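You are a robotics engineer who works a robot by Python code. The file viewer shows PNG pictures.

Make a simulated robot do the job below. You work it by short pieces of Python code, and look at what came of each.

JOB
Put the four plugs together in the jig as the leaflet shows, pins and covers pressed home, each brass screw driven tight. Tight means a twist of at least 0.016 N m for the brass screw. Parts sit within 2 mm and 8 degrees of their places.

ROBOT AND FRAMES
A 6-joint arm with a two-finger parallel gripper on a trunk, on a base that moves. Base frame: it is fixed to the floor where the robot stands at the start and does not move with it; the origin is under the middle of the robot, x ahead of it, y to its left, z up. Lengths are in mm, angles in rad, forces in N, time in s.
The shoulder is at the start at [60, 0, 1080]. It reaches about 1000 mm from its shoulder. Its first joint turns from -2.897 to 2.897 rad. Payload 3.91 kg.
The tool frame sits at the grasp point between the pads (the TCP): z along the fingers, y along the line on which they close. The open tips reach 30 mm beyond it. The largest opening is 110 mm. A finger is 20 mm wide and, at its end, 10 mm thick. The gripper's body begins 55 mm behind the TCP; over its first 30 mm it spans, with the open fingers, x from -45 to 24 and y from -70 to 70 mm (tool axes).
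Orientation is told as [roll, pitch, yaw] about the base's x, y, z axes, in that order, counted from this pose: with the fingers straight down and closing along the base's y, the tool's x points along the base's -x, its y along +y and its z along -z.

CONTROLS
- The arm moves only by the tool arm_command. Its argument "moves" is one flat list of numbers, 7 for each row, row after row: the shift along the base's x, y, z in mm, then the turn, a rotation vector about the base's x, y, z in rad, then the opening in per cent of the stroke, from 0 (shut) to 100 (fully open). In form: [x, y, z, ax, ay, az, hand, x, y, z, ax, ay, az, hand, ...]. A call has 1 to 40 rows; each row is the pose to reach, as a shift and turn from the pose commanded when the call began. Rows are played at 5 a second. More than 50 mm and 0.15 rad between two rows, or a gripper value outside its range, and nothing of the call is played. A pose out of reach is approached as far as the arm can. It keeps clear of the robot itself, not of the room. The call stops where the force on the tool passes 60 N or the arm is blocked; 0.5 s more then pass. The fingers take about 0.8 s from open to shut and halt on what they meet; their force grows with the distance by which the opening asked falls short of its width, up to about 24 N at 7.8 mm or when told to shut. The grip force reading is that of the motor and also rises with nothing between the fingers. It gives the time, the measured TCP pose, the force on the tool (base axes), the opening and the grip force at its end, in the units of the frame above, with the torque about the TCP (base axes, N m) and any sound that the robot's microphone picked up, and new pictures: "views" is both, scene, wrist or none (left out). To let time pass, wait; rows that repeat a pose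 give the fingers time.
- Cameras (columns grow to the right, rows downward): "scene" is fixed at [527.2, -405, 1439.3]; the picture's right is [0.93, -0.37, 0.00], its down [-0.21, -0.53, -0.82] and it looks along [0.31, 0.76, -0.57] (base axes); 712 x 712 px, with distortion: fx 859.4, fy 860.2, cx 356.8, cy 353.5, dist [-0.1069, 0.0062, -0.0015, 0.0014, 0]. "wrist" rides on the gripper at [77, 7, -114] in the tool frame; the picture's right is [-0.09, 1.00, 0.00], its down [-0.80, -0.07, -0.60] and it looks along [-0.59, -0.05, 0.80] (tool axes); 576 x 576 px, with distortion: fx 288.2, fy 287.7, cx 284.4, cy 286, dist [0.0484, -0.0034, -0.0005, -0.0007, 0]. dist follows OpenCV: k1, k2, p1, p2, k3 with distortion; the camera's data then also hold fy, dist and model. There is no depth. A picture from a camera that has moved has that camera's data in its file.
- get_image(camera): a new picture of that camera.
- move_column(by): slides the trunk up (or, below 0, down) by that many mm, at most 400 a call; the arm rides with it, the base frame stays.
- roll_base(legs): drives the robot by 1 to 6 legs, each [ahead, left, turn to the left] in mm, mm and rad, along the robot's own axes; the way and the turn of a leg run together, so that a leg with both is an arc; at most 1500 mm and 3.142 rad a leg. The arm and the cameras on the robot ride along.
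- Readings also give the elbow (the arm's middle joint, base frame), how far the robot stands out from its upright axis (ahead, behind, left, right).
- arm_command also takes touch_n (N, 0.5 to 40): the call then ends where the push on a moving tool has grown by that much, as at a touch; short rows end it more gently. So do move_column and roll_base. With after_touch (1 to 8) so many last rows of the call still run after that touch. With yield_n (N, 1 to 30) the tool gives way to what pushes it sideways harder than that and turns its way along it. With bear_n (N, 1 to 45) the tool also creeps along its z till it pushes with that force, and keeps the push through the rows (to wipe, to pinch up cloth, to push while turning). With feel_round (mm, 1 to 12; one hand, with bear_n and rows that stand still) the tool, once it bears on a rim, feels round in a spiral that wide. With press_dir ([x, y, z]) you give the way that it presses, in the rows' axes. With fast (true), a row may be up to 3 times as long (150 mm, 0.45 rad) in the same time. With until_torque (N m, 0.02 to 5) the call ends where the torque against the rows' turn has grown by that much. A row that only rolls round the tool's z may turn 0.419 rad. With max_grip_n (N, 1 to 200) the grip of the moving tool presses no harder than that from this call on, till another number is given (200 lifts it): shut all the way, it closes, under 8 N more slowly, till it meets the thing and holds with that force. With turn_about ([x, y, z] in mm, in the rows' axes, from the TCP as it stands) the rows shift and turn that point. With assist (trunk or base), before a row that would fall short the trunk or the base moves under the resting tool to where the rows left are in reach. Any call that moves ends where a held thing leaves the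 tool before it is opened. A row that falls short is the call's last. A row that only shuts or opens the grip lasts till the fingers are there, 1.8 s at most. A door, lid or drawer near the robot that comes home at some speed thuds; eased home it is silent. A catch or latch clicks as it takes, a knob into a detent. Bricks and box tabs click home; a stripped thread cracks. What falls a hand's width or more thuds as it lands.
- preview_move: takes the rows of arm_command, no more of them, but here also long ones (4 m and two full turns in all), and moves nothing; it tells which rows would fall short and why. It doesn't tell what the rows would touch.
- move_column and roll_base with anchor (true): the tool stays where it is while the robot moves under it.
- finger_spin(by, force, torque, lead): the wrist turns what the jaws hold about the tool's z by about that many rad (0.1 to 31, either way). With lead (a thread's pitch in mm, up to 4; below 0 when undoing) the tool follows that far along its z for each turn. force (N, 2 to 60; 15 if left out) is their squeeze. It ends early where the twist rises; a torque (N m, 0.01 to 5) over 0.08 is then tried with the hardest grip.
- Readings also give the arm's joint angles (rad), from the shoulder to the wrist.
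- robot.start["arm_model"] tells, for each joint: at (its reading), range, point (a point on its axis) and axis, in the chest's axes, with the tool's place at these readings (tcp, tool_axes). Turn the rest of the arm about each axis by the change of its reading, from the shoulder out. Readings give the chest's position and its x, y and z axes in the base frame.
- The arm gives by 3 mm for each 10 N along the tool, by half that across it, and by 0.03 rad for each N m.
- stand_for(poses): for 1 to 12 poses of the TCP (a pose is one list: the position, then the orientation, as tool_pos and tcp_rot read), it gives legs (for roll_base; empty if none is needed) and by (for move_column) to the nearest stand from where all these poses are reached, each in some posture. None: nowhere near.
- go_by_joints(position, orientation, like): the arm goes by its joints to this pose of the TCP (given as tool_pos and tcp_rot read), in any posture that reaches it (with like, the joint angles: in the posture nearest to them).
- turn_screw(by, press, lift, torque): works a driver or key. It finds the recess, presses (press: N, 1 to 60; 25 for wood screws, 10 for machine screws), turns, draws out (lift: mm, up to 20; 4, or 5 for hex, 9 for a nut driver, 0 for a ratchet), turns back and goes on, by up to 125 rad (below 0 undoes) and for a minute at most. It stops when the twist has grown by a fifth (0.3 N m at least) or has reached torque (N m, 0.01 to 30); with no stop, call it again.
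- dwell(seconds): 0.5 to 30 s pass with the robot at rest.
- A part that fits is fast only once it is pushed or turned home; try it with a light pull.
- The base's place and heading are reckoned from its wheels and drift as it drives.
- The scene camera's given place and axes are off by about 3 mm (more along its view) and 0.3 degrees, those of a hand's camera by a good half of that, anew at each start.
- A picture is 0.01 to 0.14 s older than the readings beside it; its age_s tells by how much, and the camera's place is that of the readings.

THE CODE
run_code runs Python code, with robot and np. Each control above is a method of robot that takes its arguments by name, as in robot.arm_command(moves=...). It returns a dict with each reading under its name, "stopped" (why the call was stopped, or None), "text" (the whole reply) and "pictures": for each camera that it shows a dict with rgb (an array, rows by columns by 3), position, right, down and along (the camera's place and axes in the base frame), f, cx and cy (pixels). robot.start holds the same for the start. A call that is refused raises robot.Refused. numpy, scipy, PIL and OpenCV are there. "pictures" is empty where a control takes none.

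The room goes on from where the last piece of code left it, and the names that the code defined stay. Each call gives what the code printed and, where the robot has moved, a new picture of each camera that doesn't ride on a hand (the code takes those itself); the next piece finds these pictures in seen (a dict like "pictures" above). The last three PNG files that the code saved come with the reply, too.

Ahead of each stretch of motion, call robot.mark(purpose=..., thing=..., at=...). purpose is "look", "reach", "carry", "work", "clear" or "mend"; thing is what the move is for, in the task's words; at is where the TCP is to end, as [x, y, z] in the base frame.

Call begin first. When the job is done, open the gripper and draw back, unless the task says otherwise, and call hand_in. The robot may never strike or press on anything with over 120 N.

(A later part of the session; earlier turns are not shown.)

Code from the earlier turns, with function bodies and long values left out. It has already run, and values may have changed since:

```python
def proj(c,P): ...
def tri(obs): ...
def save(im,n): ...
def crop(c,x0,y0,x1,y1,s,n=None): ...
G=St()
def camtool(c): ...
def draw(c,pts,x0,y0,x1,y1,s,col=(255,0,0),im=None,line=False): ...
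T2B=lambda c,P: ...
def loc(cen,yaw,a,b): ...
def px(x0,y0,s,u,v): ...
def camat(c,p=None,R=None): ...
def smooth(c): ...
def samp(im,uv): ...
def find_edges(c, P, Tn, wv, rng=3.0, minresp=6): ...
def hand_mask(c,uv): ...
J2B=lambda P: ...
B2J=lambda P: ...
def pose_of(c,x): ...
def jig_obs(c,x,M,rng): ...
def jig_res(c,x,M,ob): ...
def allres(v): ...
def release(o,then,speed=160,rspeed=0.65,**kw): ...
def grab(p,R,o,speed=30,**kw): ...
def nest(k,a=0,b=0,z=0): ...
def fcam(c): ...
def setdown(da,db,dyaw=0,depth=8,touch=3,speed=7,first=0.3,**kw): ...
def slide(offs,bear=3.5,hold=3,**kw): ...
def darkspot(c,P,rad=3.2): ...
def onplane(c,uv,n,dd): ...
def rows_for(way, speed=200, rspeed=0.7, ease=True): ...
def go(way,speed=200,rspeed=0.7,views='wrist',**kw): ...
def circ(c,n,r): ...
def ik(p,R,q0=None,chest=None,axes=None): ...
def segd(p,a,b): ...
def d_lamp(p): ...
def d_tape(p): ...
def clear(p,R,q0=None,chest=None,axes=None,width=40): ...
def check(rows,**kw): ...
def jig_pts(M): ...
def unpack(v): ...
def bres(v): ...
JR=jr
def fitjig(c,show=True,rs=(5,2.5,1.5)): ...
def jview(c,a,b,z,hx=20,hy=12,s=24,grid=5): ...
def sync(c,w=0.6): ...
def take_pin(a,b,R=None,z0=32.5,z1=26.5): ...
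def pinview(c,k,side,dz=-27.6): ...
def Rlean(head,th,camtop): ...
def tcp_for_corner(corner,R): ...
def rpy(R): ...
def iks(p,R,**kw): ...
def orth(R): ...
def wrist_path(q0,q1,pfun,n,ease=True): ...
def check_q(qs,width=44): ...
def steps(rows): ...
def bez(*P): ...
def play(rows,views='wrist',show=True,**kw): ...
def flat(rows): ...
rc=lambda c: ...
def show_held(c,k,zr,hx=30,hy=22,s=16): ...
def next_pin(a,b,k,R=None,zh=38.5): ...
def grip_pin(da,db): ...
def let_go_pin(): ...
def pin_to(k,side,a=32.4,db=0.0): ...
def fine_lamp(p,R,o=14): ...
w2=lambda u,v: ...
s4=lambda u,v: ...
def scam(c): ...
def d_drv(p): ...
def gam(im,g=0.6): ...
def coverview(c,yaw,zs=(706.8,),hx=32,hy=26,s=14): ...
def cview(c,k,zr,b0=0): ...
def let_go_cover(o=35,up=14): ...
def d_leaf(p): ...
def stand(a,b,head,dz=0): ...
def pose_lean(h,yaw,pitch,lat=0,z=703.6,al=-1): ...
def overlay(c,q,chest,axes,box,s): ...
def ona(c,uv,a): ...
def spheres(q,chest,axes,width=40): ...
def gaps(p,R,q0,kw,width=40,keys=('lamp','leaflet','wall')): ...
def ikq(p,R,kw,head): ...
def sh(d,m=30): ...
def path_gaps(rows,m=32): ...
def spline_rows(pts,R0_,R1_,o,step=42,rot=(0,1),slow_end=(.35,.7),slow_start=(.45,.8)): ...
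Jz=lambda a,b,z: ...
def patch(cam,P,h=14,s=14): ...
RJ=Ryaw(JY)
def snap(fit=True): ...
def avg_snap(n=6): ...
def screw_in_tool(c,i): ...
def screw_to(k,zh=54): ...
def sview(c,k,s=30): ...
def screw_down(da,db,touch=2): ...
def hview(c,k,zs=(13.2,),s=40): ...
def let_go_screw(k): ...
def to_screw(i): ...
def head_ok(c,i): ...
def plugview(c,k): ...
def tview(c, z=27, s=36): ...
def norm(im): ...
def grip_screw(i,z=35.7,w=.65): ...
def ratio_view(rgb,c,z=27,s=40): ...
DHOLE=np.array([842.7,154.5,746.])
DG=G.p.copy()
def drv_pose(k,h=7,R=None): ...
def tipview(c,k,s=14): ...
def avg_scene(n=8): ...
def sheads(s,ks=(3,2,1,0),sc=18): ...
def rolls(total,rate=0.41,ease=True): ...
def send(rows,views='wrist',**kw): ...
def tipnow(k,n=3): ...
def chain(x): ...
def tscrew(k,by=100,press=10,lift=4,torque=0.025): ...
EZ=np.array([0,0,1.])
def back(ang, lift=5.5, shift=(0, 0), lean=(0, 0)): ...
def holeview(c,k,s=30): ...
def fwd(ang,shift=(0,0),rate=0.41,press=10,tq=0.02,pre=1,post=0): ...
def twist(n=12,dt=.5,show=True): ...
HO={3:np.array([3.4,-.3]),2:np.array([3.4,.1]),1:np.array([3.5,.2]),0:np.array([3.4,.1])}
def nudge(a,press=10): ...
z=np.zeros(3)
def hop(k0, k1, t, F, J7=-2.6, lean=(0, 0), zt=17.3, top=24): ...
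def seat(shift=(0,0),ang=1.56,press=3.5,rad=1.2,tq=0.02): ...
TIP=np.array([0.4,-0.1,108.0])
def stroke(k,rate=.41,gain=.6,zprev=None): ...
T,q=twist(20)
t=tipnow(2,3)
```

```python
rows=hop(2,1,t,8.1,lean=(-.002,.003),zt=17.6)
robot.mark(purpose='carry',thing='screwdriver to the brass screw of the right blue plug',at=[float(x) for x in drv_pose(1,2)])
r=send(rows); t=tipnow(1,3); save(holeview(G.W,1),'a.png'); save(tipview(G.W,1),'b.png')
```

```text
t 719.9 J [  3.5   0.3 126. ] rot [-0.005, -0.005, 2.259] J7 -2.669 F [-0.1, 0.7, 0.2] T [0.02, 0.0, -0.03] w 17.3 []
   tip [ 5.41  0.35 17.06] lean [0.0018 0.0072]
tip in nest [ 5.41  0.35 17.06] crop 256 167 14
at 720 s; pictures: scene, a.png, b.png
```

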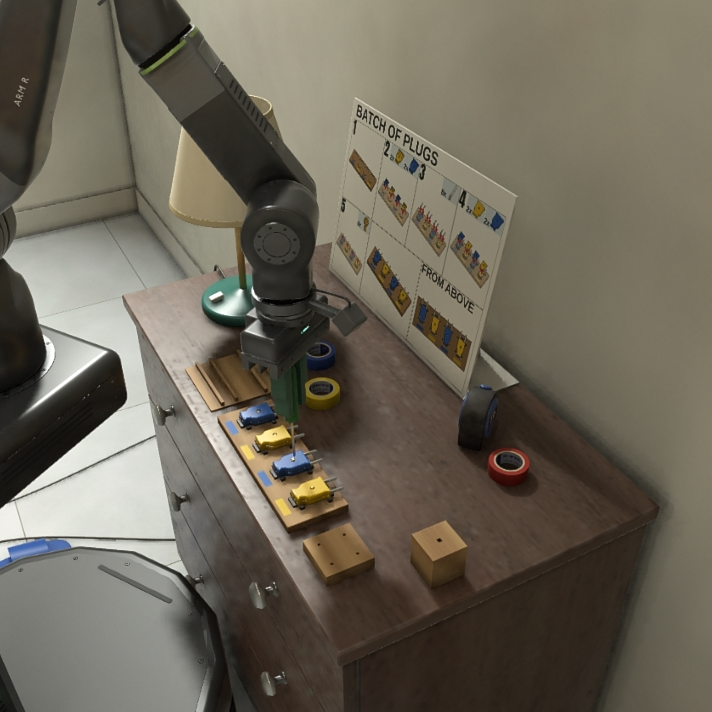

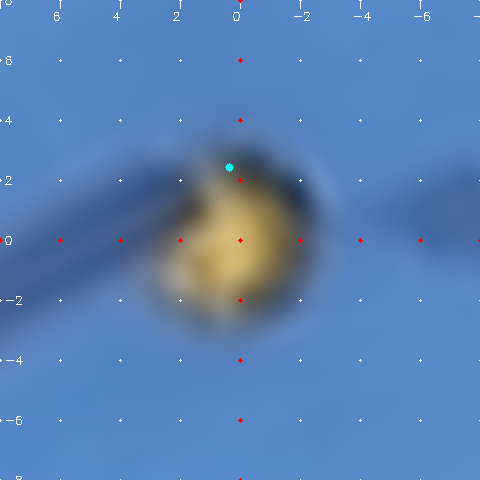

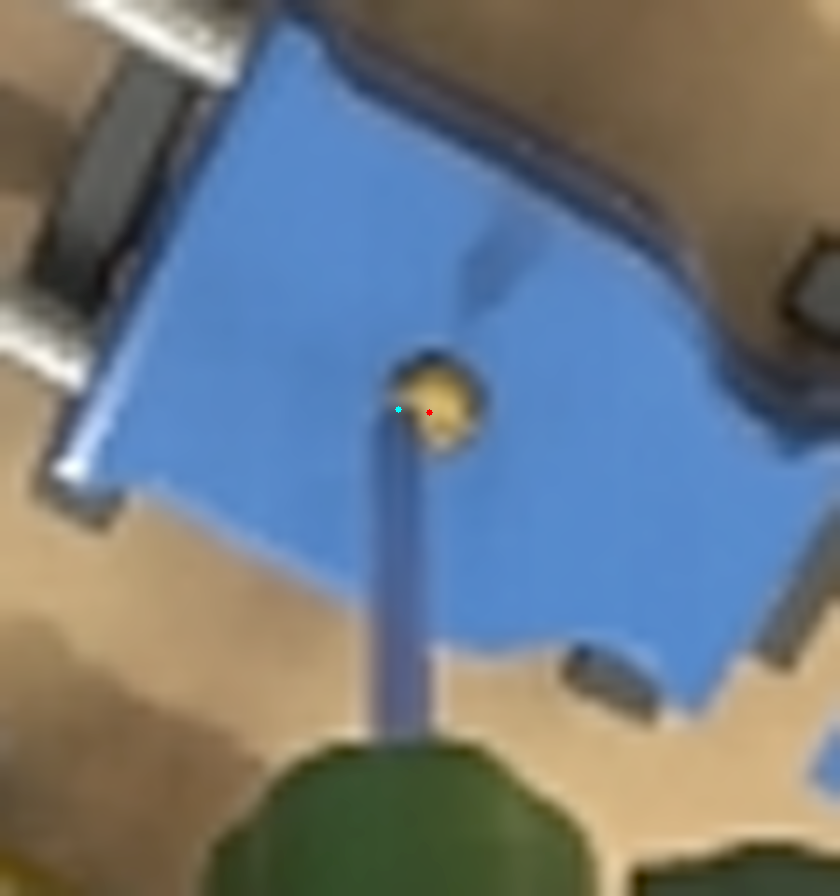

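```python
robot.mark(purpose='work',thing='brass screw of the right blue plug',at=[float(x) for x in drv_pose(1,-4)])
G.ims=[]
r=seat((-1.7,-.1),ang=1.7,rad=1.3); t=tipnow(1,3); G.ims.append(holeview(G.W,1,24))
if t[2]<14.1 and not r['stopped']:
    r=fwd(3.7); t=tipnow(1,3); G.ims.append(holeview(G.W,1,24))
save(np.hstack(G.ims),'a.png')
```

```text
t 722.9 J [  1.4   0.9 121.6] rot [-0.007, -0.001, 0.563] J7 -0.951 F [-0.8, 0.7, 3.9] T [0.0, -0.02, 0.03] w 17.3 []
   tip [ 2.81 -0.2  13.35] lean [ 0.0038 -0.0056]
t 725.8 J [2.800e+00 1.000e-01 1.205e+02] rot [0.0, -0.006, -3.14] J7 2.747 F [-1.9, -0.3, 10.7] T [-0.06, 0.08, 0.0] w 17.3 []
   tip [ 3.19  0.21 12.6 ] lean [-0.0008  0.0032]
at 726 s; pictures: scene, a.png
```

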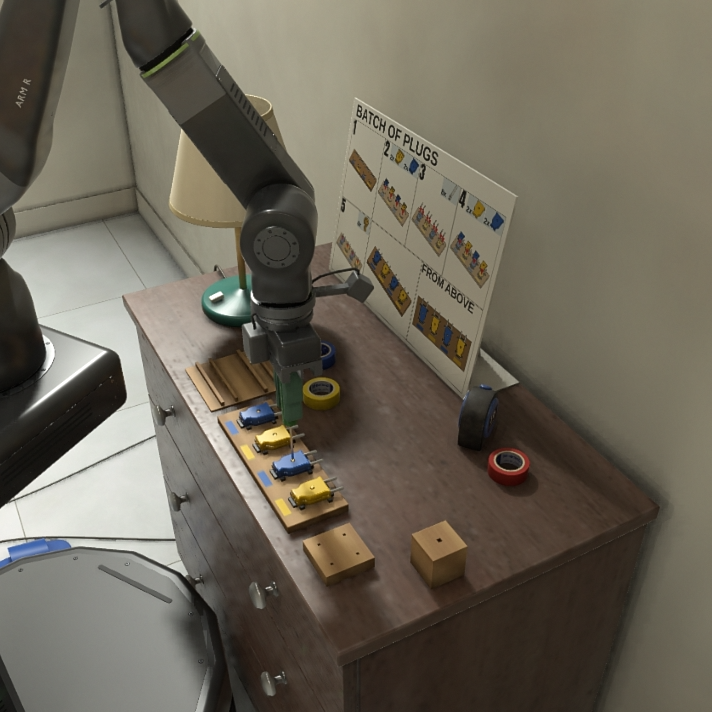

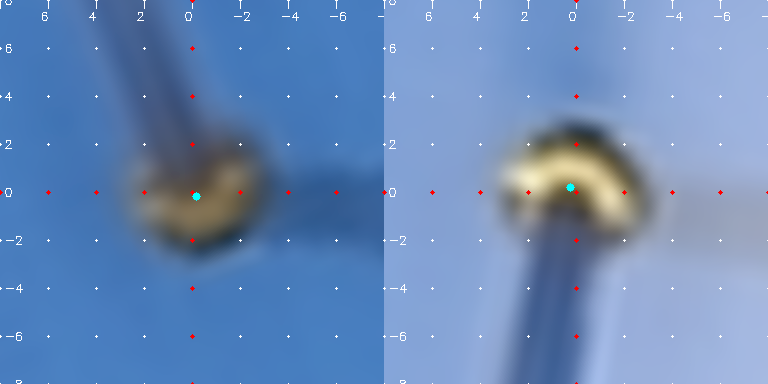

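```python
HO[1]=np.array([3.1,0.]); G.ims=[]
for i in range(6):
    r,t=stroke(1,zprev=t[2],rate=.41 if t[2]>11.55 else (.25 if t[2]>11.25 else .14))
    if r is None or r['stopped']: break
save(np.hstack(G.ims[-4:]),'a.png')
```

```text
t 729.1 J [  2.9  -0.3 122.7] rot [-0.005, -0.005, 1.621] J7 -2.028 F [0.3, 0.3, 0.5] T [0.02, 0.01, -0.03] w 17.3 []
   tip [ 4.14 -0.64 15.28] lean [0.0054 0.0041]
t 732.1 J [  2.4   1.5 120.7] rot [-0.007, 0.001, 0.056] J7 -0.438 F [0.3, -0.3, 1.4] T [-0.02, -0.08, 0.01] w 17.3 []
   tip [ 2.6   0.34 13.09] lean [-0.0017 -0.0068]
t 734.7 J [  2.9   1.8 120.8] rot [-0.004, -0.007, -3.139] J7 2.744 F [-1.1, -0.3, 8.3] T [-0.05, 0.12, 0.03] w 17.3 []
   tip [ 3.11  0.36 12.15] lean [-0.0021  0.0063]
t 737.9 J [  1.4   2.4 121.7] rot [-0.006, 0.002, 1.624] J7 -2.023 F [0.3, -0.2, -0.4] T [0.0, -0.02, 0.01] w 17.3 []
   tip [ 3.43 -0.35 14.88] lean [ 0.0059 -0.0025]
t 740.9 J [  1.4   0.3 119.6] rot [-0.005, -0.003, 0.059] J7 -0.45 F [1.7, -0.7, 2.1] T [0.02, -0.15, 0.02] w 17.3 []
   tip [ 2.45  0.18 12.58] lean [ 0.0021 -0.0043]
t 743.5 J [  0.9   1.  118.9] rot [0.002, 0.0, -3.138] J7 2.744 F [-0.9, 0.1, 10.7] T [-0.07, 0.01, 0.03] w 17.3 []
   tip [ 2.9   0.43 11.68] lean [ 0.0049 -0.    ]
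t 746.7 J [  2.5   1.4 121.2] rot [0.0, 0.0, 1.621] J7 -2.019 F [0.4, 0.0, -0.8] T [0.01, 0.01, 0.03] w 17.3 []
   tip [ 2.5  -0.04 14.06] lean [-0.0003  0.0001]
t 749.7 J [  1.7   0.5 119.7] rot [-0.002, -0.003, 0.055] J7 -0.45 F [0.6, -0.6, 4.0] T [0.02, -0.06, -0.04] w 17.3 []
   tip [ 2.62  0.07 12.06] lean [ 0.0022 -0.0023]
t 752.4 J [  1.    1.6 119.6] rot [-0.001, 0.005, 3.14] J7 2.742 F [0.3, -0.3, 11.3] T [-0.06, 0.04, -0.01] w 17.3 []
   tip [ 3.03  0.6  11.39] lean [0.009  0.0003]
t 755.7 J [  2.3   0.5 121.3] rot [-0.002, -0.005, 1.624] J7 -2.033 F [0.9, 0.0, 0.3] T [0.01, 0.01, 0.03] w 17.3 []
   tip [ 3.29 -0.07 13.77] lean [0.0024 0.0032]
t 758.7 J [  3.4   0.3 120. ] rot [-0.008, -0.001, 0.058] J7 -0.442 F [1.5, -0.8, 3.1] T [0.02, -0.11, -0.02] w 17.3 []
   tip [ 2.67 -0.31 11.79] lean [ 0.0007 -0.0056]
t 762.1 J [  2.    0.8 119.1] rot [0.0, -0.002, -3.139] J7 2.74 F [-1.5, 0.1, 11.0] T [-0.05, 0.01, 0.02] w 17.3 []
   tip [ 2.97  0.41 10.82] lean [0.002 0.004]
t 765.4 J [  1.1   0.3 121.6] rot [-0.007, 0.005, 1.625] J7 -2.019 F [0.1, -0.7, -0.3] T [0.01, 0.03, -0.03] w 17.3 []
   tip [2.590e+00 1.000e-02 1.384e+01] lean [ 0.0065 -0.0042]
t 768.4 J [  2.7   0.8 118.2] rot [-0.005, -0.004, 0.057] J7 -0.445 F [1.0, 0.7, 2.8] T [-0.03, -0.14, 0.05] w 17.3 []
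   tip [ 2.58  0.06 11.26] lean [ 0.0017 -0.0049]
t 769.9 J [  1.5   0.3 119.7] rot [0.002, -0.017, -0.28] J7 -0.127 F [2.0, 0.5, 0.1] T [0.01, -0.14, -0.01] w 17.3 ['stopped in row 5: the torque grew by the amount asked; the commanded pose is now the measured one']
   tip [ 2.63  0.21 11.37] lean [ 0.0156 -0.0039]
at 770 s; pictures: scene, a.png
```

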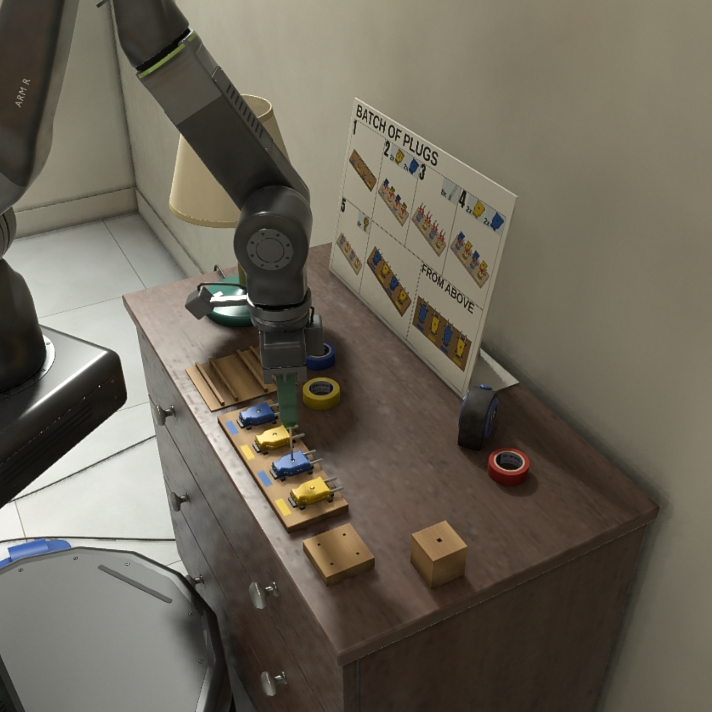

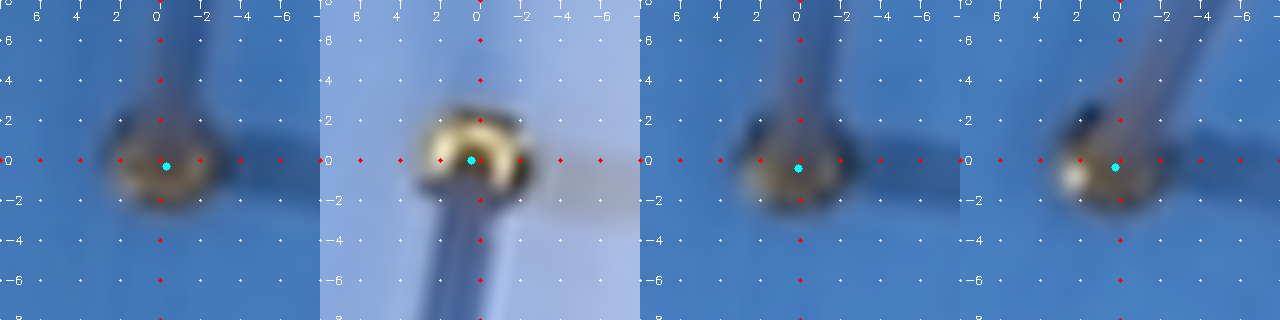

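```python
def finish(a,shift=(0,0),pre=2,tq=.05):
    d=JR@np.r_[shift,0]; n=int(np.ceil(a/.07))
    r=send([(d,z)]*pre+[(d,-EZ*a*i/n) for i in range(1,n+1)],bear_n=10,until_torque=tq)
    T,q=twist(20); print('first 8',T[:8,2].mean().round(4),q['text'].split('\n')[-1:]); return r,T
r,T=finish(.5,(.8,0)); t=tipnow(1,3)
```

```text
t 773.5 J [  2.4   1.4 117.7] rot [-0.007, -0.008, -0.772] J7 0.4 F [-0.2, -0.9, 7.1] T [-0.05, 0.06, 0.01] w 17.3 []
Tz [ 0.02  0.04  0.04  0.02  0.03  0.04  0.    0.02 -0.01  0.02  0.04  0.
  0.06  0.03  0.06  0.01  0.02  0.04  0.04 -0.01] mean [0.0175 0.06   0.0255] sd [0.017 0.024 0.02 ] F [-0.56  0.42  8.01]
first 8 0.0262 ['stops so far: 1, the hardest at 102 N']
   tip [ 3.34 -0.11 10.97] lean [ 0.0018 -0.0019]
at 784 s; pictures: scene
```

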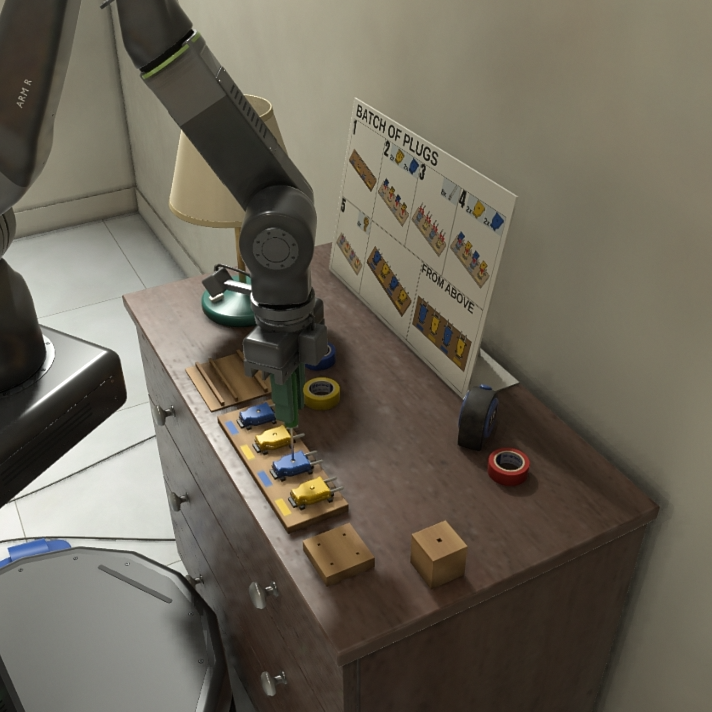

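```python
r,T=finish(.13,pre=0); t=tipnow(1,3); save(np.hstack([plugview(G.W,1),plugview(G.W,2),]),'a.png')
```

```text
t 784.4 J [  3.8   0.3 118.4] rot [-0.004, -0.01, -0.902] J7 0.529 F [-0.4, -0.1, 7.4] T [-0.01, 0.02, 0.03] w 17.3 []
Tz [ 0.01 -0.01  0.02  0.04  0.02  0.03  0.06  0.01  0.01  0.07  0.01  0.
  0.04  0.05  0.02  0.05  0.03  0.01  0.04  0.04] mean [0.01   0.0325 0.0275] sd [0.025 0.022 0.02 ] F [-0.44  0.42  8.12]
first 8 0.0225 ['stops so far: 1, the hardest at 102 N']
   tip [ 3.27 -0.13 10.85] lean [ 0.0021 -0.0098]
at 795 s; pictures: scene, a.png
```

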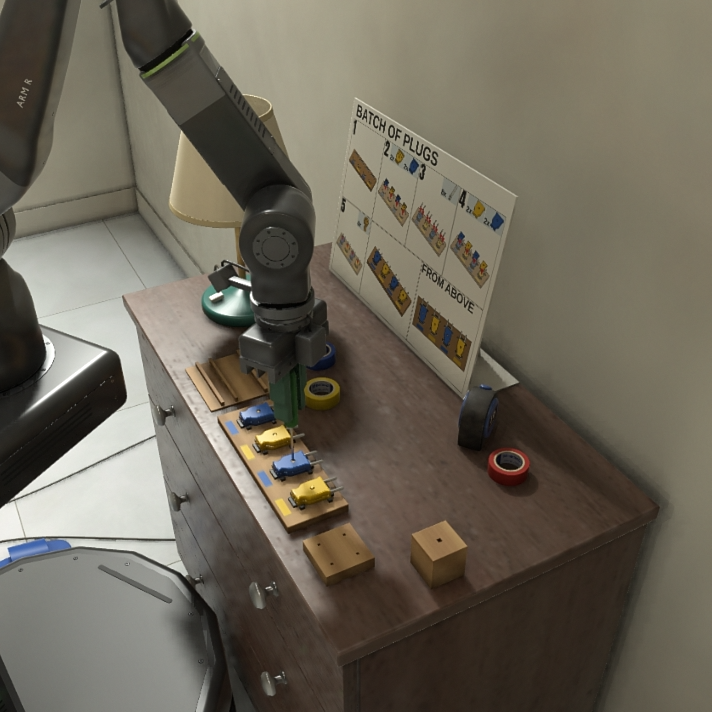

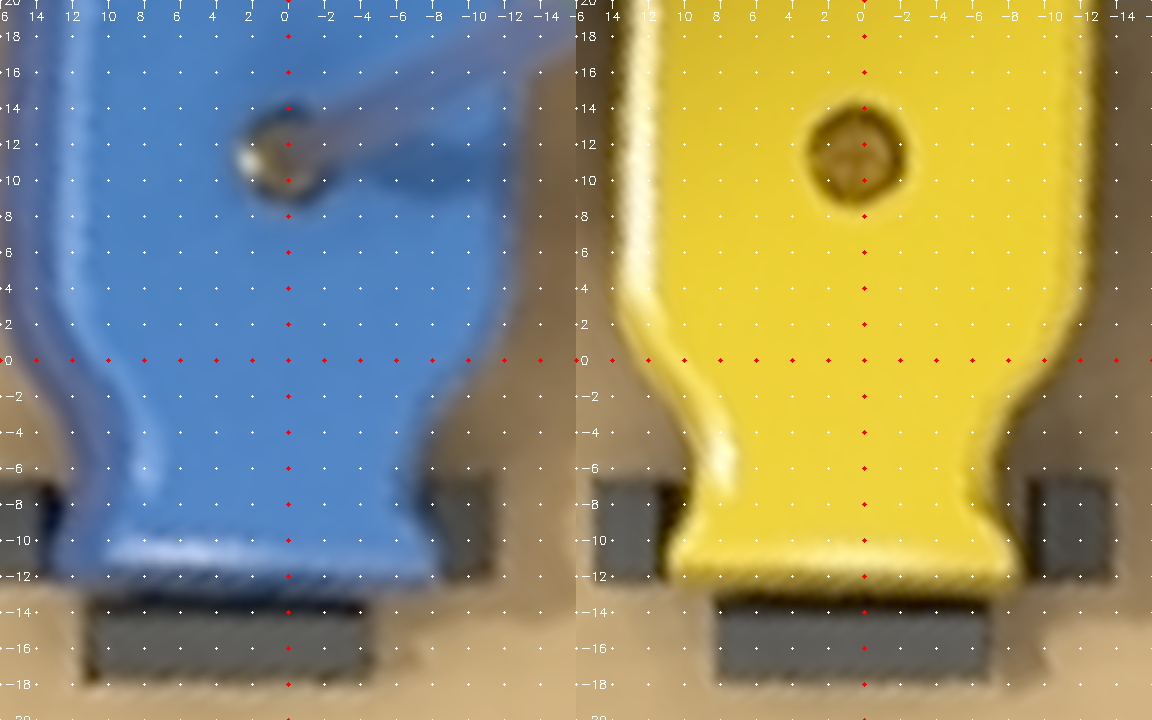

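```python
rows=hop(1,0,t,8.1,lean=(-.003,.006),zt=17.6)
robot.mark(purpose='carry',thing='screwdriver to the brass screw of the right yellow plug',at=[float(x) for x in drv_pose(0,2)])
r=send(rows); t=tipnow(0,3); save(holeview(G.W,0),'a.png'); save(tipview(G.W,0),'b.png')
T0,q=twist(20)
```

```text
t 799.4 J [  3.  -56.8 126.3] rot [-0.004, -0.005, 2.133] J7 -2.656 F [-0.4, -0.8, -0.2] T [-0.03, 0.07, -0.01] w 17.3 []
   tip [ 3.74 -0.72 17.29] lean [0.0013 0.0065]
tip in nest [ 3.74 -0.72 17.29] crop 253 167 14
Tz [ 0.   -0.01 -0.01  0.01 -0.02  0.02  0.    0.    0.    0.    0.02 -0.02
  0.03  0.03  0.04  0.    0.01  0.    0.    0.  ] mean [-0.003   0.0005  0.005 ] sd [0.016 0.015 0.016] F [ 0.03  0.06 -0.27]
at 810 s; pictures: scene, a.png, b.png
```

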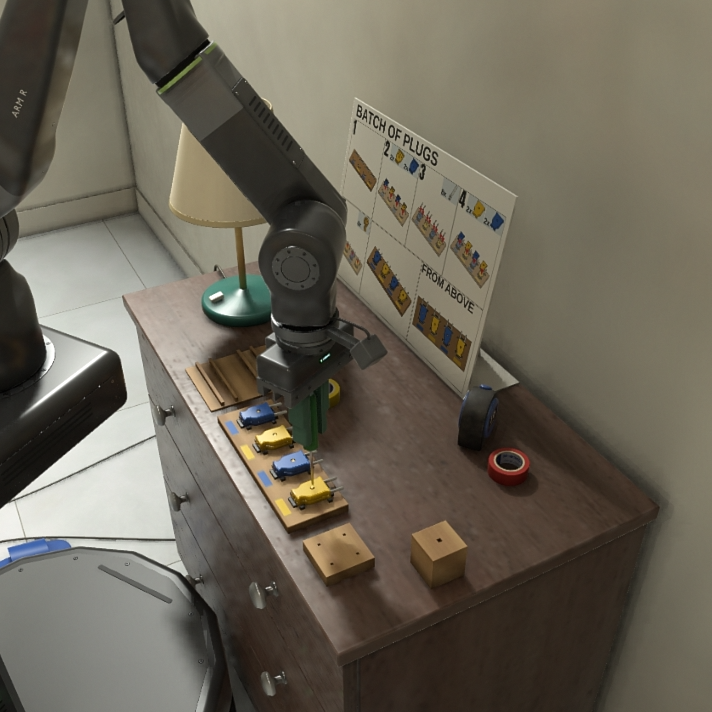

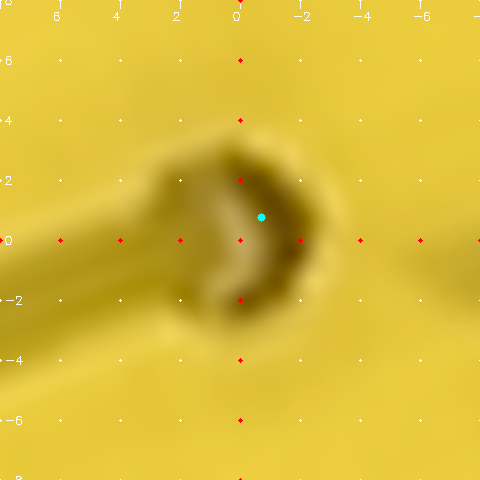

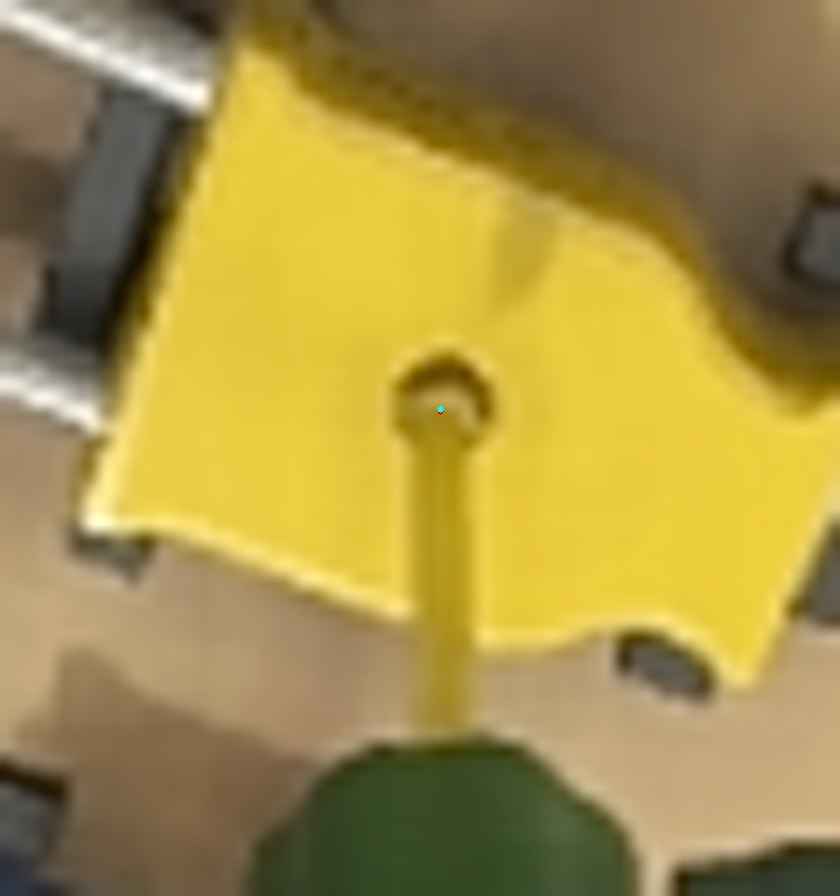

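```python
robot.mark(purpose='work',thing='brass screw of the right yellow plug',at=[float(x) for x in drv_pose(0,-4)])
G.ims=[]; HO[0]=np.array([3.3,.2])
r=seat((-.35,.75),ang=1.7,rad=1.3); t=tipnow(0,3); G.ims.append(holeview(G.W,0,24))
if t[2]<14.1 and not r['stopped']:
    r=fwd(3.7); t=tipnow(0,3); G.ims.append(holeview(G.W,0,24))
save(np.hstack(G.ims),'a.png')
```

```text
t 812.6 J [  1.7 -54.7 120.7] rot [0.002, -0.008, 0.432] J7 -0.956 F [-0.3, 0.7, 5.9] T [0.06, 0.01, 0.01] w 17.3 []
   tip [ 2.89  0.63 13.01] lean [0.0088 0.0048]
t 815.5 J [  2.2 -53.3 120. ] rot [0.007, -0.001, 3.012] J7 2.77 F [0.7, -0.6, 10.4] T [-0.04, 0.06, -0.02] w 17.3 []
   tip [ 3.08  0.37 12.51] lean [-0.0003 -0.0016]
at 815 s; pictures: scene, a.png
```

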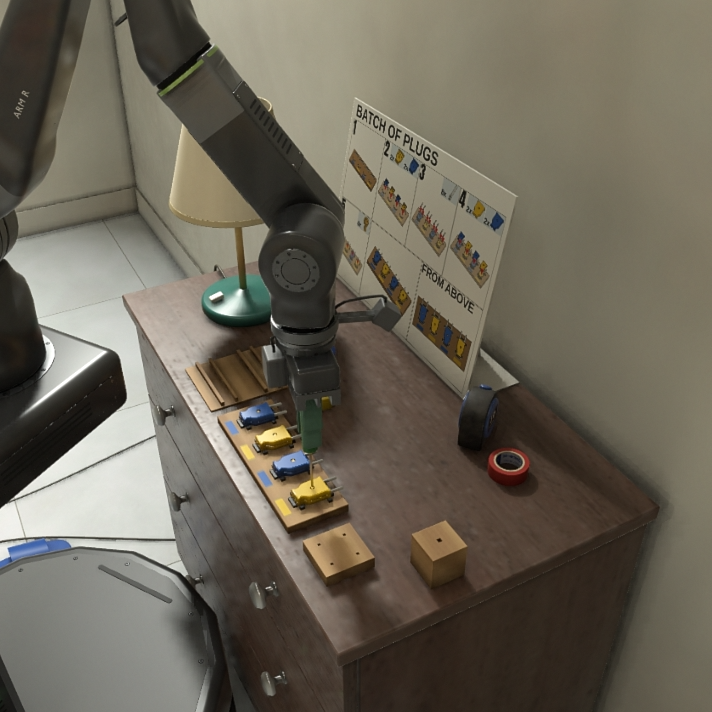

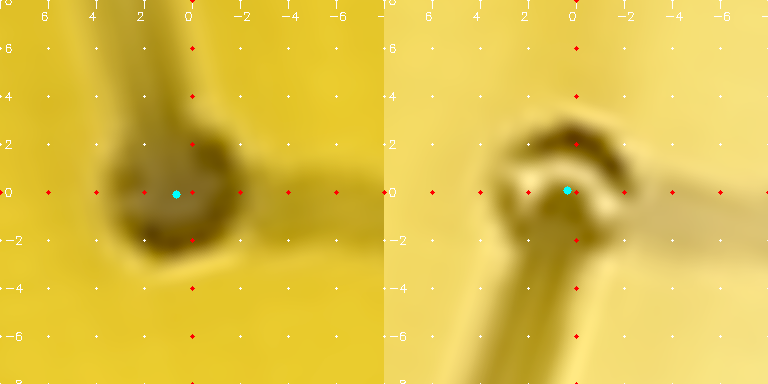

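```python
def stroke(k,rate=.41,gain=.6,zprev=None):
    back(4.76); t=tipnow(k,2)
    r=seat(np.clip(-gain*(t[:2]-HO[k]),-.7,.7)); t1=tipnow(k,3); G.ims.append(holeview(G.W,k,20))
    if r['stopped']: return r,t1
    if zprev is not None and t1[2]>zprev+1.1: print('NOT SEATED'); return None,t1
    r=fwd(3.2,rate=rate); t2=tipnow(k,3); G.ims.append(holeview(G.W,k,20))
    return r,t2
HO[0]=np.array([3.1,.4]); G.ims=[]
for i in range(6):
    r,t=stroke(0,zprev=t[2],rate=.41 if t[2]>11.55 else (.25 if t[2]>11.3 else .14))
    if r is None or r['stopped']: break
save(np.hstack(G.ims[-4:]),'a.png')
```

```text
t 818.7 J [  1.9 -54.2 124. ] rot [0.003, -0.006, 1.493] J7 -2.007 F [0.1, 0.7, 0.2] T [-0.02, -0.01, 0.01] w 17.3 []
   tip [ 3.34  0.07 15.14] lean [-0.0015  0.0022]
t 821.8 J [  3.3 -55.  121.1] rot [0.001, 0.001, -0.076] J7 -0.433 F [0.7, -1.2, 3.2] T [-0.08, 0.04, 0.02] w 17.3 []
   tip [ 2.91  0.8  12.82] lean [ 0.0022 -0.0002]
t 824.5 J [  1.8 -53.9 119.5] rot [0.007, -0.001, 3.013] J7 2.772 F [-0.5, 0.1, 9.0] T [-0.1, 0.01, 0.02] w 17.3 []
   tip [ 3.02  0.76 12.15] lean [-0.001  -0.0013]
t 827.7 J [  1.7 -54.1 122.4] rot [-0.003, -0.001, 1.492] J7 -2.005 F [0.4, 0.8, 0.3] T [-0.04, 0.02, -0.01] w 17.3 []
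   tip [ 3.07  0.62 14.8 ] lean [ 0.0037 -0.0009]
t 830.8 J [  3.9 -53.5 120.2] rot [-0.005, -0.003, -0.074] J7 -0.428 F [0.9, -0.3, 2.7] T [-0.11, -0.04, 0.0] w 17.3 []
   tip [ 3.06  0.63 12.43] lean [-0.0002 -0.0017]
t 833.4 J [  2.5 -53.4 119.7] rot [0.005, -0.001, 3.015] J7 2.77 F [-0.8, -0.1, 10.9] T [-0.02, 0.1, 0.01] w 17.3 []
   tip [ 3.22  0.32 11.73] lean [ 0.0001 -0.0039]
t 836.7 J [  3.4 -54.5 122.8] rot [-0.001, -0.004, 1.492] J7 -2.007 F [0.1, -0.5, 0.1] T [0.03, -0.03, -0.02] w 17.3 []
   tip [ 2.61  0.39 13.77] lean [ 0.0016 -0.0007]
t 839.7 J [  2.6 -54.1 121.2] rot [-0.003, -0.005, -0.068] J7 -0.438 F [0.2, -0.8, 1.7] T [-0.07, -0.01, 0.01] w 17.3 []
   tip [ 2.98  0.4  11.99] lean [ 0.0026 -0.0015]
t 842.5 J [  1.5 -55.1 118.1] rot [-0.003, -0.005, 3.008] J7 2.759 F [0.7, 0.1, 10.1] T [0.1, 0.03, -0.01] w 17.3 []
   tip [ 3.21  0.23 11.09] lean [-0.0015  0.0057]
t 845.8 J [  1.9 -53.7 121. ] rot [-0.001, -0.005, 1.491] J7 -2.014 F [0.5, 1.1, -0.9] T [0.01, 0.0, 0.05] w 17.3 []
   tip [ 3.3   0.19 13.37] lean [0.0023 0.0023]
t 848.8 J [  2.8 -54.7 120.3] rot [-0.006, -0.003, -0.072] J7 -0.431 F [-0.2, 0.2, 1.6] T [-0.08, 0.0, 0.02] w 17.3 []
   tip [ 3.08  0.22 11.63] lean [ 0.0005 -0.0043]
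t 854.3 J [  3.1 -55.5 119.7] rot [-0.005, -0.005, 3.018] J7 2.751 F [-0.4, 0.5, 9.8] T [-0.01, 0.03, -0.02] w 17.3 []
   tip [ 3.46  0.19 10.93] lean [-0.0018  0.0067]
t 857.5 J [  2.4 -55.2 120.5] rot [0.0, -0.003, 1.491] J7 -2.011 F [-0.4, 0.2, 0.5] T [0.0, 0.0, -0.03] w 17.3 []
   tip [ 2.55  0.05 12.19] lean [0.0007 0.0017]
t 860.5 J [  4.3 -54.6 119.4] rot [-0.003, -0.004, -0.075] J7 -0.429 F [0.9, -0.1, 2.0] T [-0.07, -0.01, 0.01] w 17.3 []
   tip [ 3.12  0.34 11.09] lean [ 0.0013 -0.0007]
t 861.9 J [  3.2 -53.9 119. ] rot [-0.002, -0.004, -0.266] J7 -0.243 F [-0.2, -1.4, 3.0] T [-0.05, 0.02, -0.07] w 17.3 ['stopped in row 4: the torque grew by the amount asked; the commanded pose is now the measured one']
   tip [3.460e+00 1.000e-02 1.108e+01] lean [ 0.0036 -0.0022]
at 862 s; pictures: scene, a.png
```

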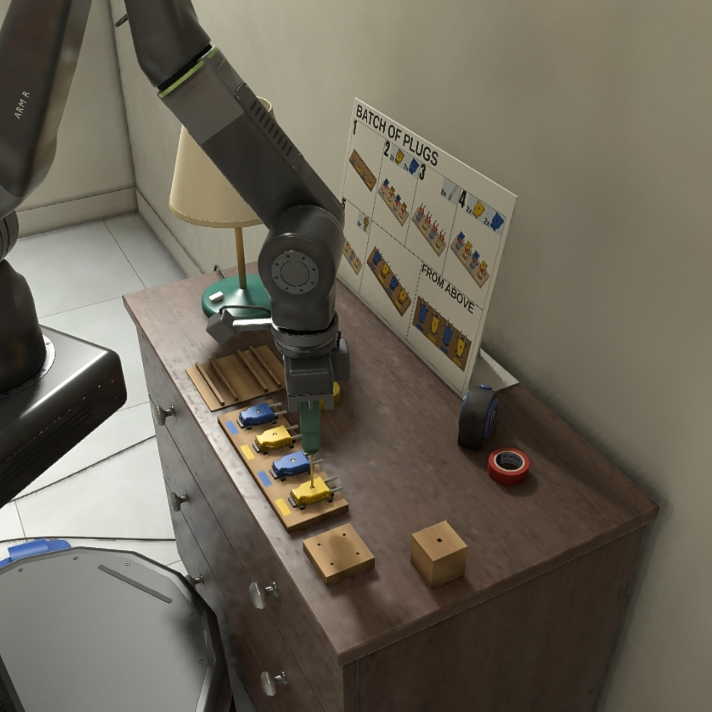

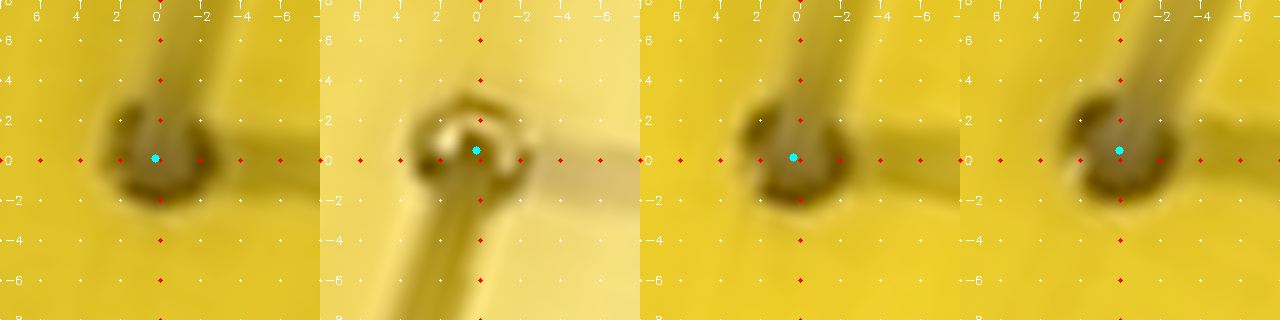

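```python
r,T=finish(.62,(0,-.3)); t=tipnow(0,3)
```

```text
t 865.7 J [  3.5 -53.9 118.7] rot [-0.007, -0.004, -0.88] J7 0.386 F [-0.1, -0.5, 9.5] T [-0.07, 0.07, 0.02] w 17.3 []
Tz [0.03 0.03 0.02 0.03 0.05 0.05 0.02 0.07 0.01 0.04 0.03 0.03 0.05 0.03
 0.01 0.06 0.05 0.03 0.05 0.05] mean [-0.0565  0.047   0.037 ] sd [0.026 0.018 0.016] F [-0.42 -0.38 10.14]
first 8 0.0375 ['stops so far: 1, the hardest at 102 N']
   tip [ 3.43 -0.02 10.83] lean [-0.0035 -0.0064]
at 876 s; pictures: scene
```

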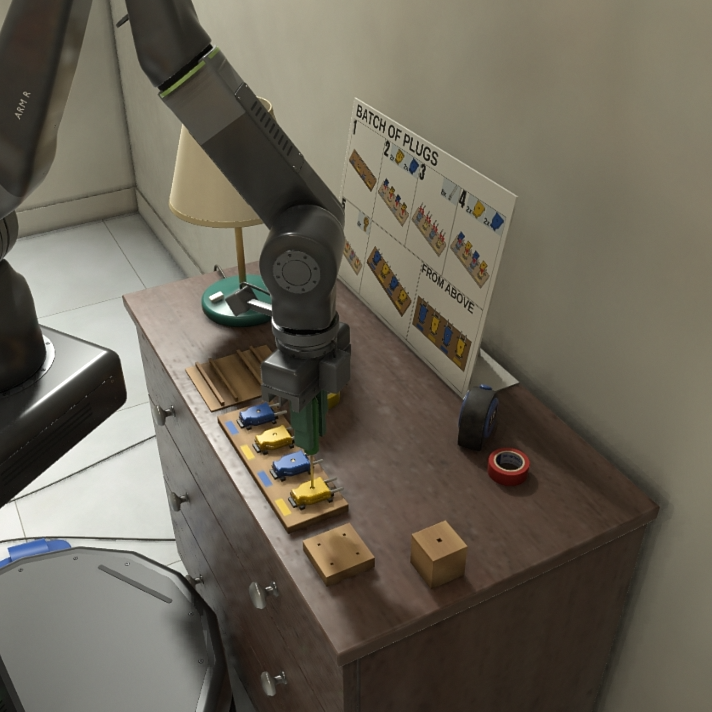

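```python
print([(l['time'],[x for x in l['text'].split('\n') if any(w in x for w in('sound','crack','pop','heard','thud'))]) for l in G.log if l['time']>382 and any(w in l['text'] for w in('sound','crack','pop','heard','thud'))])
c=G.W; G.R=c['fR'].copy(); G.p=c['fp']-EZ*3.0
TIPv=np.array([0.5,-0.05,107.3])
hov=np.array([842.7,154.6,747+7.])-RJ@TIPv
print(DHOLE,DG,B2J(hov))
p1=G.p+EZ*16
rows=[(p1,G.R,0)]
pts=[p1,J2B([12,-75,152]),J2B([50,-150,164]),hov+[-3,5,9],hov]
rows+=spline_rows(pts,G.R,RJ,0,step=30,rot=(0,.9),slow_end=(.2,.45,.8),slow_start=(.6,))
for p,R,o in rows: print(B2J(p+R@TIP).round(1),round(rpy(R)[2],2))
robot.mark(purpose='carry',thing='screwdriver back to its block',at=[float(x) for x in hov])
print(robot.preview_move(moves=flat(rows))['text'])
```

```text
[]
[842.7 154.5 746. ] [844.  154.3 812.5] [  79.92121013 -211.47437258  148.51277958]
[  3.4 -54.9  23.8] -0.88
[  6.8 -64.8  36.2] -0.79
[ 16.7 -86.3  48.4] -0.63
[  28.7 -109.9   53.3] -0.47
[  41.1 -133.7   55.4] -0.32
[  53.3 -157.7   56.1] -0.16
[  65.3 -181.8   55.4] -0.01
[  74.5 -200.9   52.1] 0.11
[  78.7 -209.8   45.5] 0.11
[  79.5 -211.6   40.5] 0.11
every row is in reach
at 876 s; pictures: scene
```

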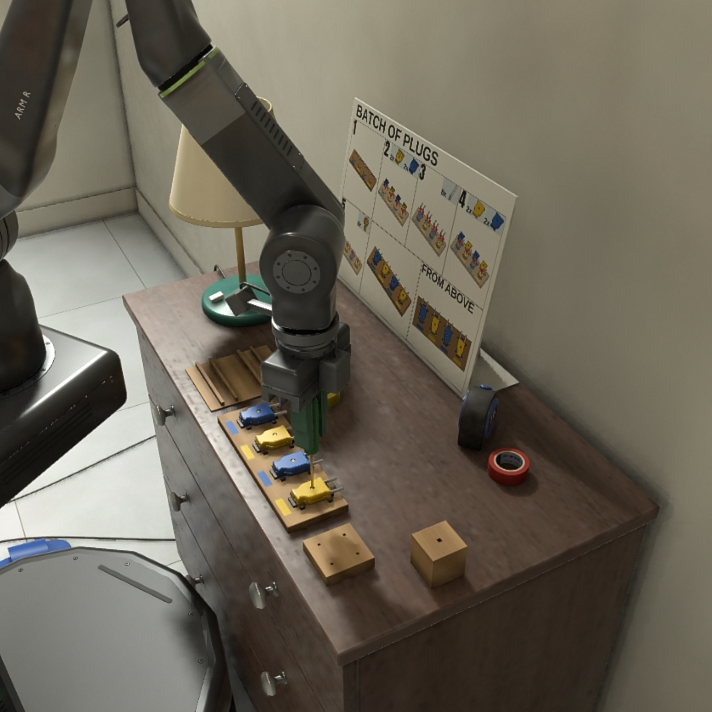

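```python
rows=[(p1,G.R,0)]+spline_rows(pts,G.R,RJ,0,step=25,rot=(0,.95),slow_end=(.2,.45,.8),slow_start=(.6,))
print(np.diff([rpy(R)[2] for p,R,o in rows]).round(3))
r=play(rows); c=avg_snap(3); cw=rc(c)
print('hole px pred',proj(cw,DHOLE),'tip px',proj(cw,c['tp']+c['tR']@TIPv))
crop(c,270,182,302,214,24,'b.png'); save(c['rgb'],'a.png')
SN3=avg_scene(4); crop(SN3,422,505,456,552,16,'c.png')
```

```text
[0.077 0.129 0.129 0.129 0.129 0.129 0.129 0.103 0.032 0.   ]
t 878.5 posJ [  80.8 -210.9  148.9] cmdJ [  79.9 -211.5  148.5] rot [0.004, -0.001, 0.103] F [-1.1, 0.8, 0.0] T [0.02, 0.02, 0.0] w 17.3 gf 24.5 ['stops so far: 1, the hardest at 102 N'] pic 247
hole px pred [282.38911321 191.10991234] tip px [283.98628618 195.91758634]
at 879 s; pictures: scene, b.png, a.png, c.png
```

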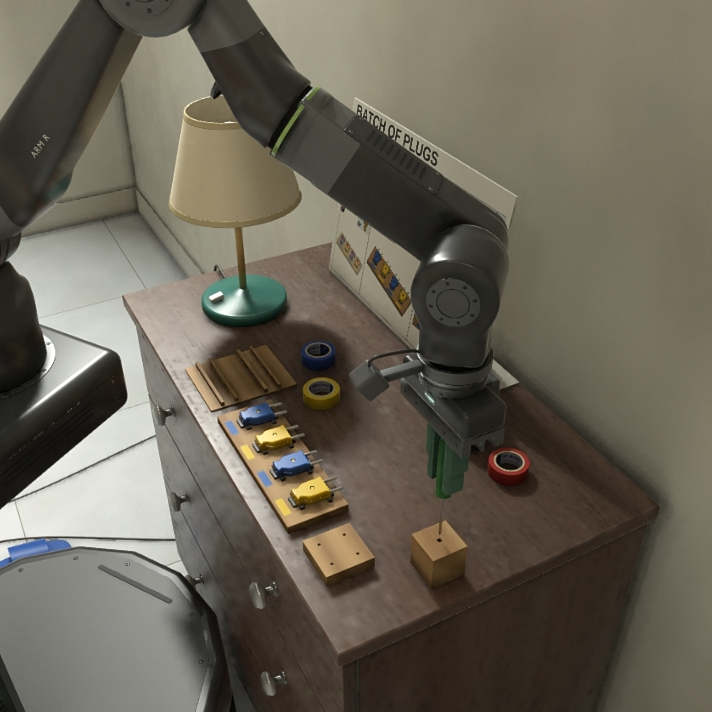

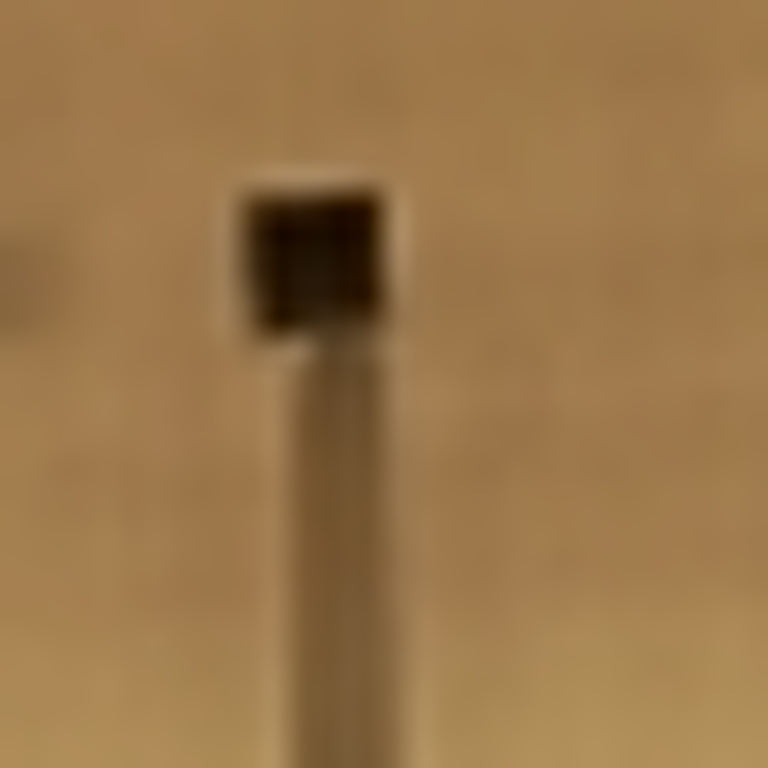

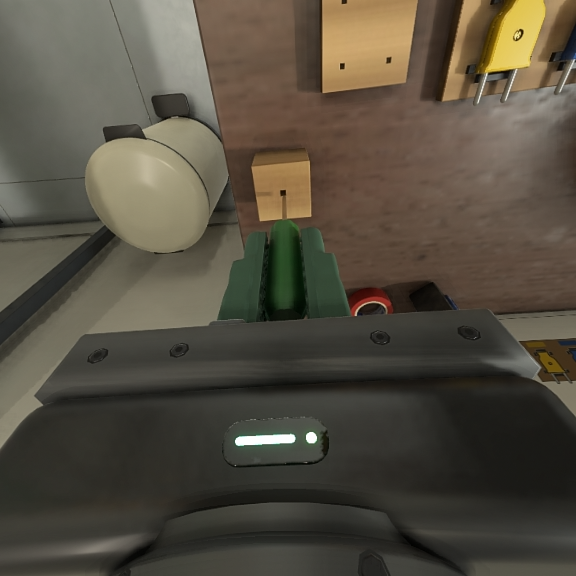

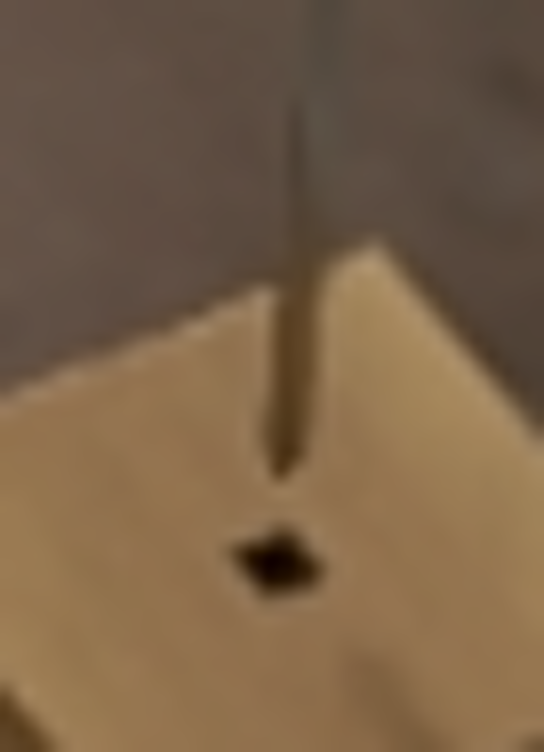

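```python
H,e=tri([(cw,px(270,182,24,315,262)),(SN3,px(422,505,16,279,565))]);print('hole',H,e)
T,e=tri([(cw,px(270,182,24,345,325)),(SN3,px(422,505,16,282,482))]);print('tip',T,e)
print('tip-hole',T-H,'tip in tool',(T-c['tp'])@c['tR'])
for l in G.log:
    if 374<l['time']<383: print(l['time'],l['tool_pos'],l['ft_force'],l['width'])
```

```text
hole [842.9875193  154.74628909 747.44096471] [array([ 0.1, -0.3]), array([ 0.2, -0.1])]
tip [842.90312287 155.65099992 754.50853279] [array([-0.,  0.]), array([-0., -0.])]
tip-hole [-0.08439644  0.90471082  7.06756808] tip in tool [ 1.17244750e+00 -6.63147995e-02  1.07190941e+02]
374.6 [747.9, 302.0, 749.5] [0.5, -0.9, 10.8] 26.5
376.4 [747.1, 301.9, 763.3] [-0.6, 0.0, 0.2] 34.5
378.9 [843.3, 153.3, 854.3] [0.0, -0.5, -0.5] 35.8
380.9 [844.7, 153.7, 811.2] [-0.9, -0.7, -0.2] 17.4
382.4 [843.6, 154.6, 866.1] [-0.4, -0.1, -0.5] 17.3
at 879 s; pictures: none, as the robot has not moved
```

```python
p=G.p+np.array([.1,-.8,0])
robot.mark(purpose='carry',thing='screwdriver into its block',at=[float(x) for x in p-EZ*50])
ds=[2,5,8,12,17,22,27,32,37,42,46,48.5,50.3,51.8]
rows=[(p-EZ*d,G.R,0) for d in ds]
r=play(rows,touch_n=4)
print(r['text'].split('\n')[-1], r['tool_pos'])
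save(G.W['rgb'],'a.png')
```

```text
t 882.1 posJ [  79.  -213.4   99. ] cmdJ [  79.9 -212.3   99. ] rot [0.006, -0.001, 0.103] F [0.1, 0.4, -0.2] T [-0.01, 0.04, 0.02] w 17.3 gf 24.0 ['stops so far: 1, the hardest at 102 N', 'stopped in row 14: the force on the tool changed by as much as was ask'] pic 248
stopped in row 14: the force on the tool changed by as much as was asked; the commanded pose now lies on the row's line, as far along as the tool got [842.5, 152.7, 811.8]
at 882 s; pictures: scene, a.png
```

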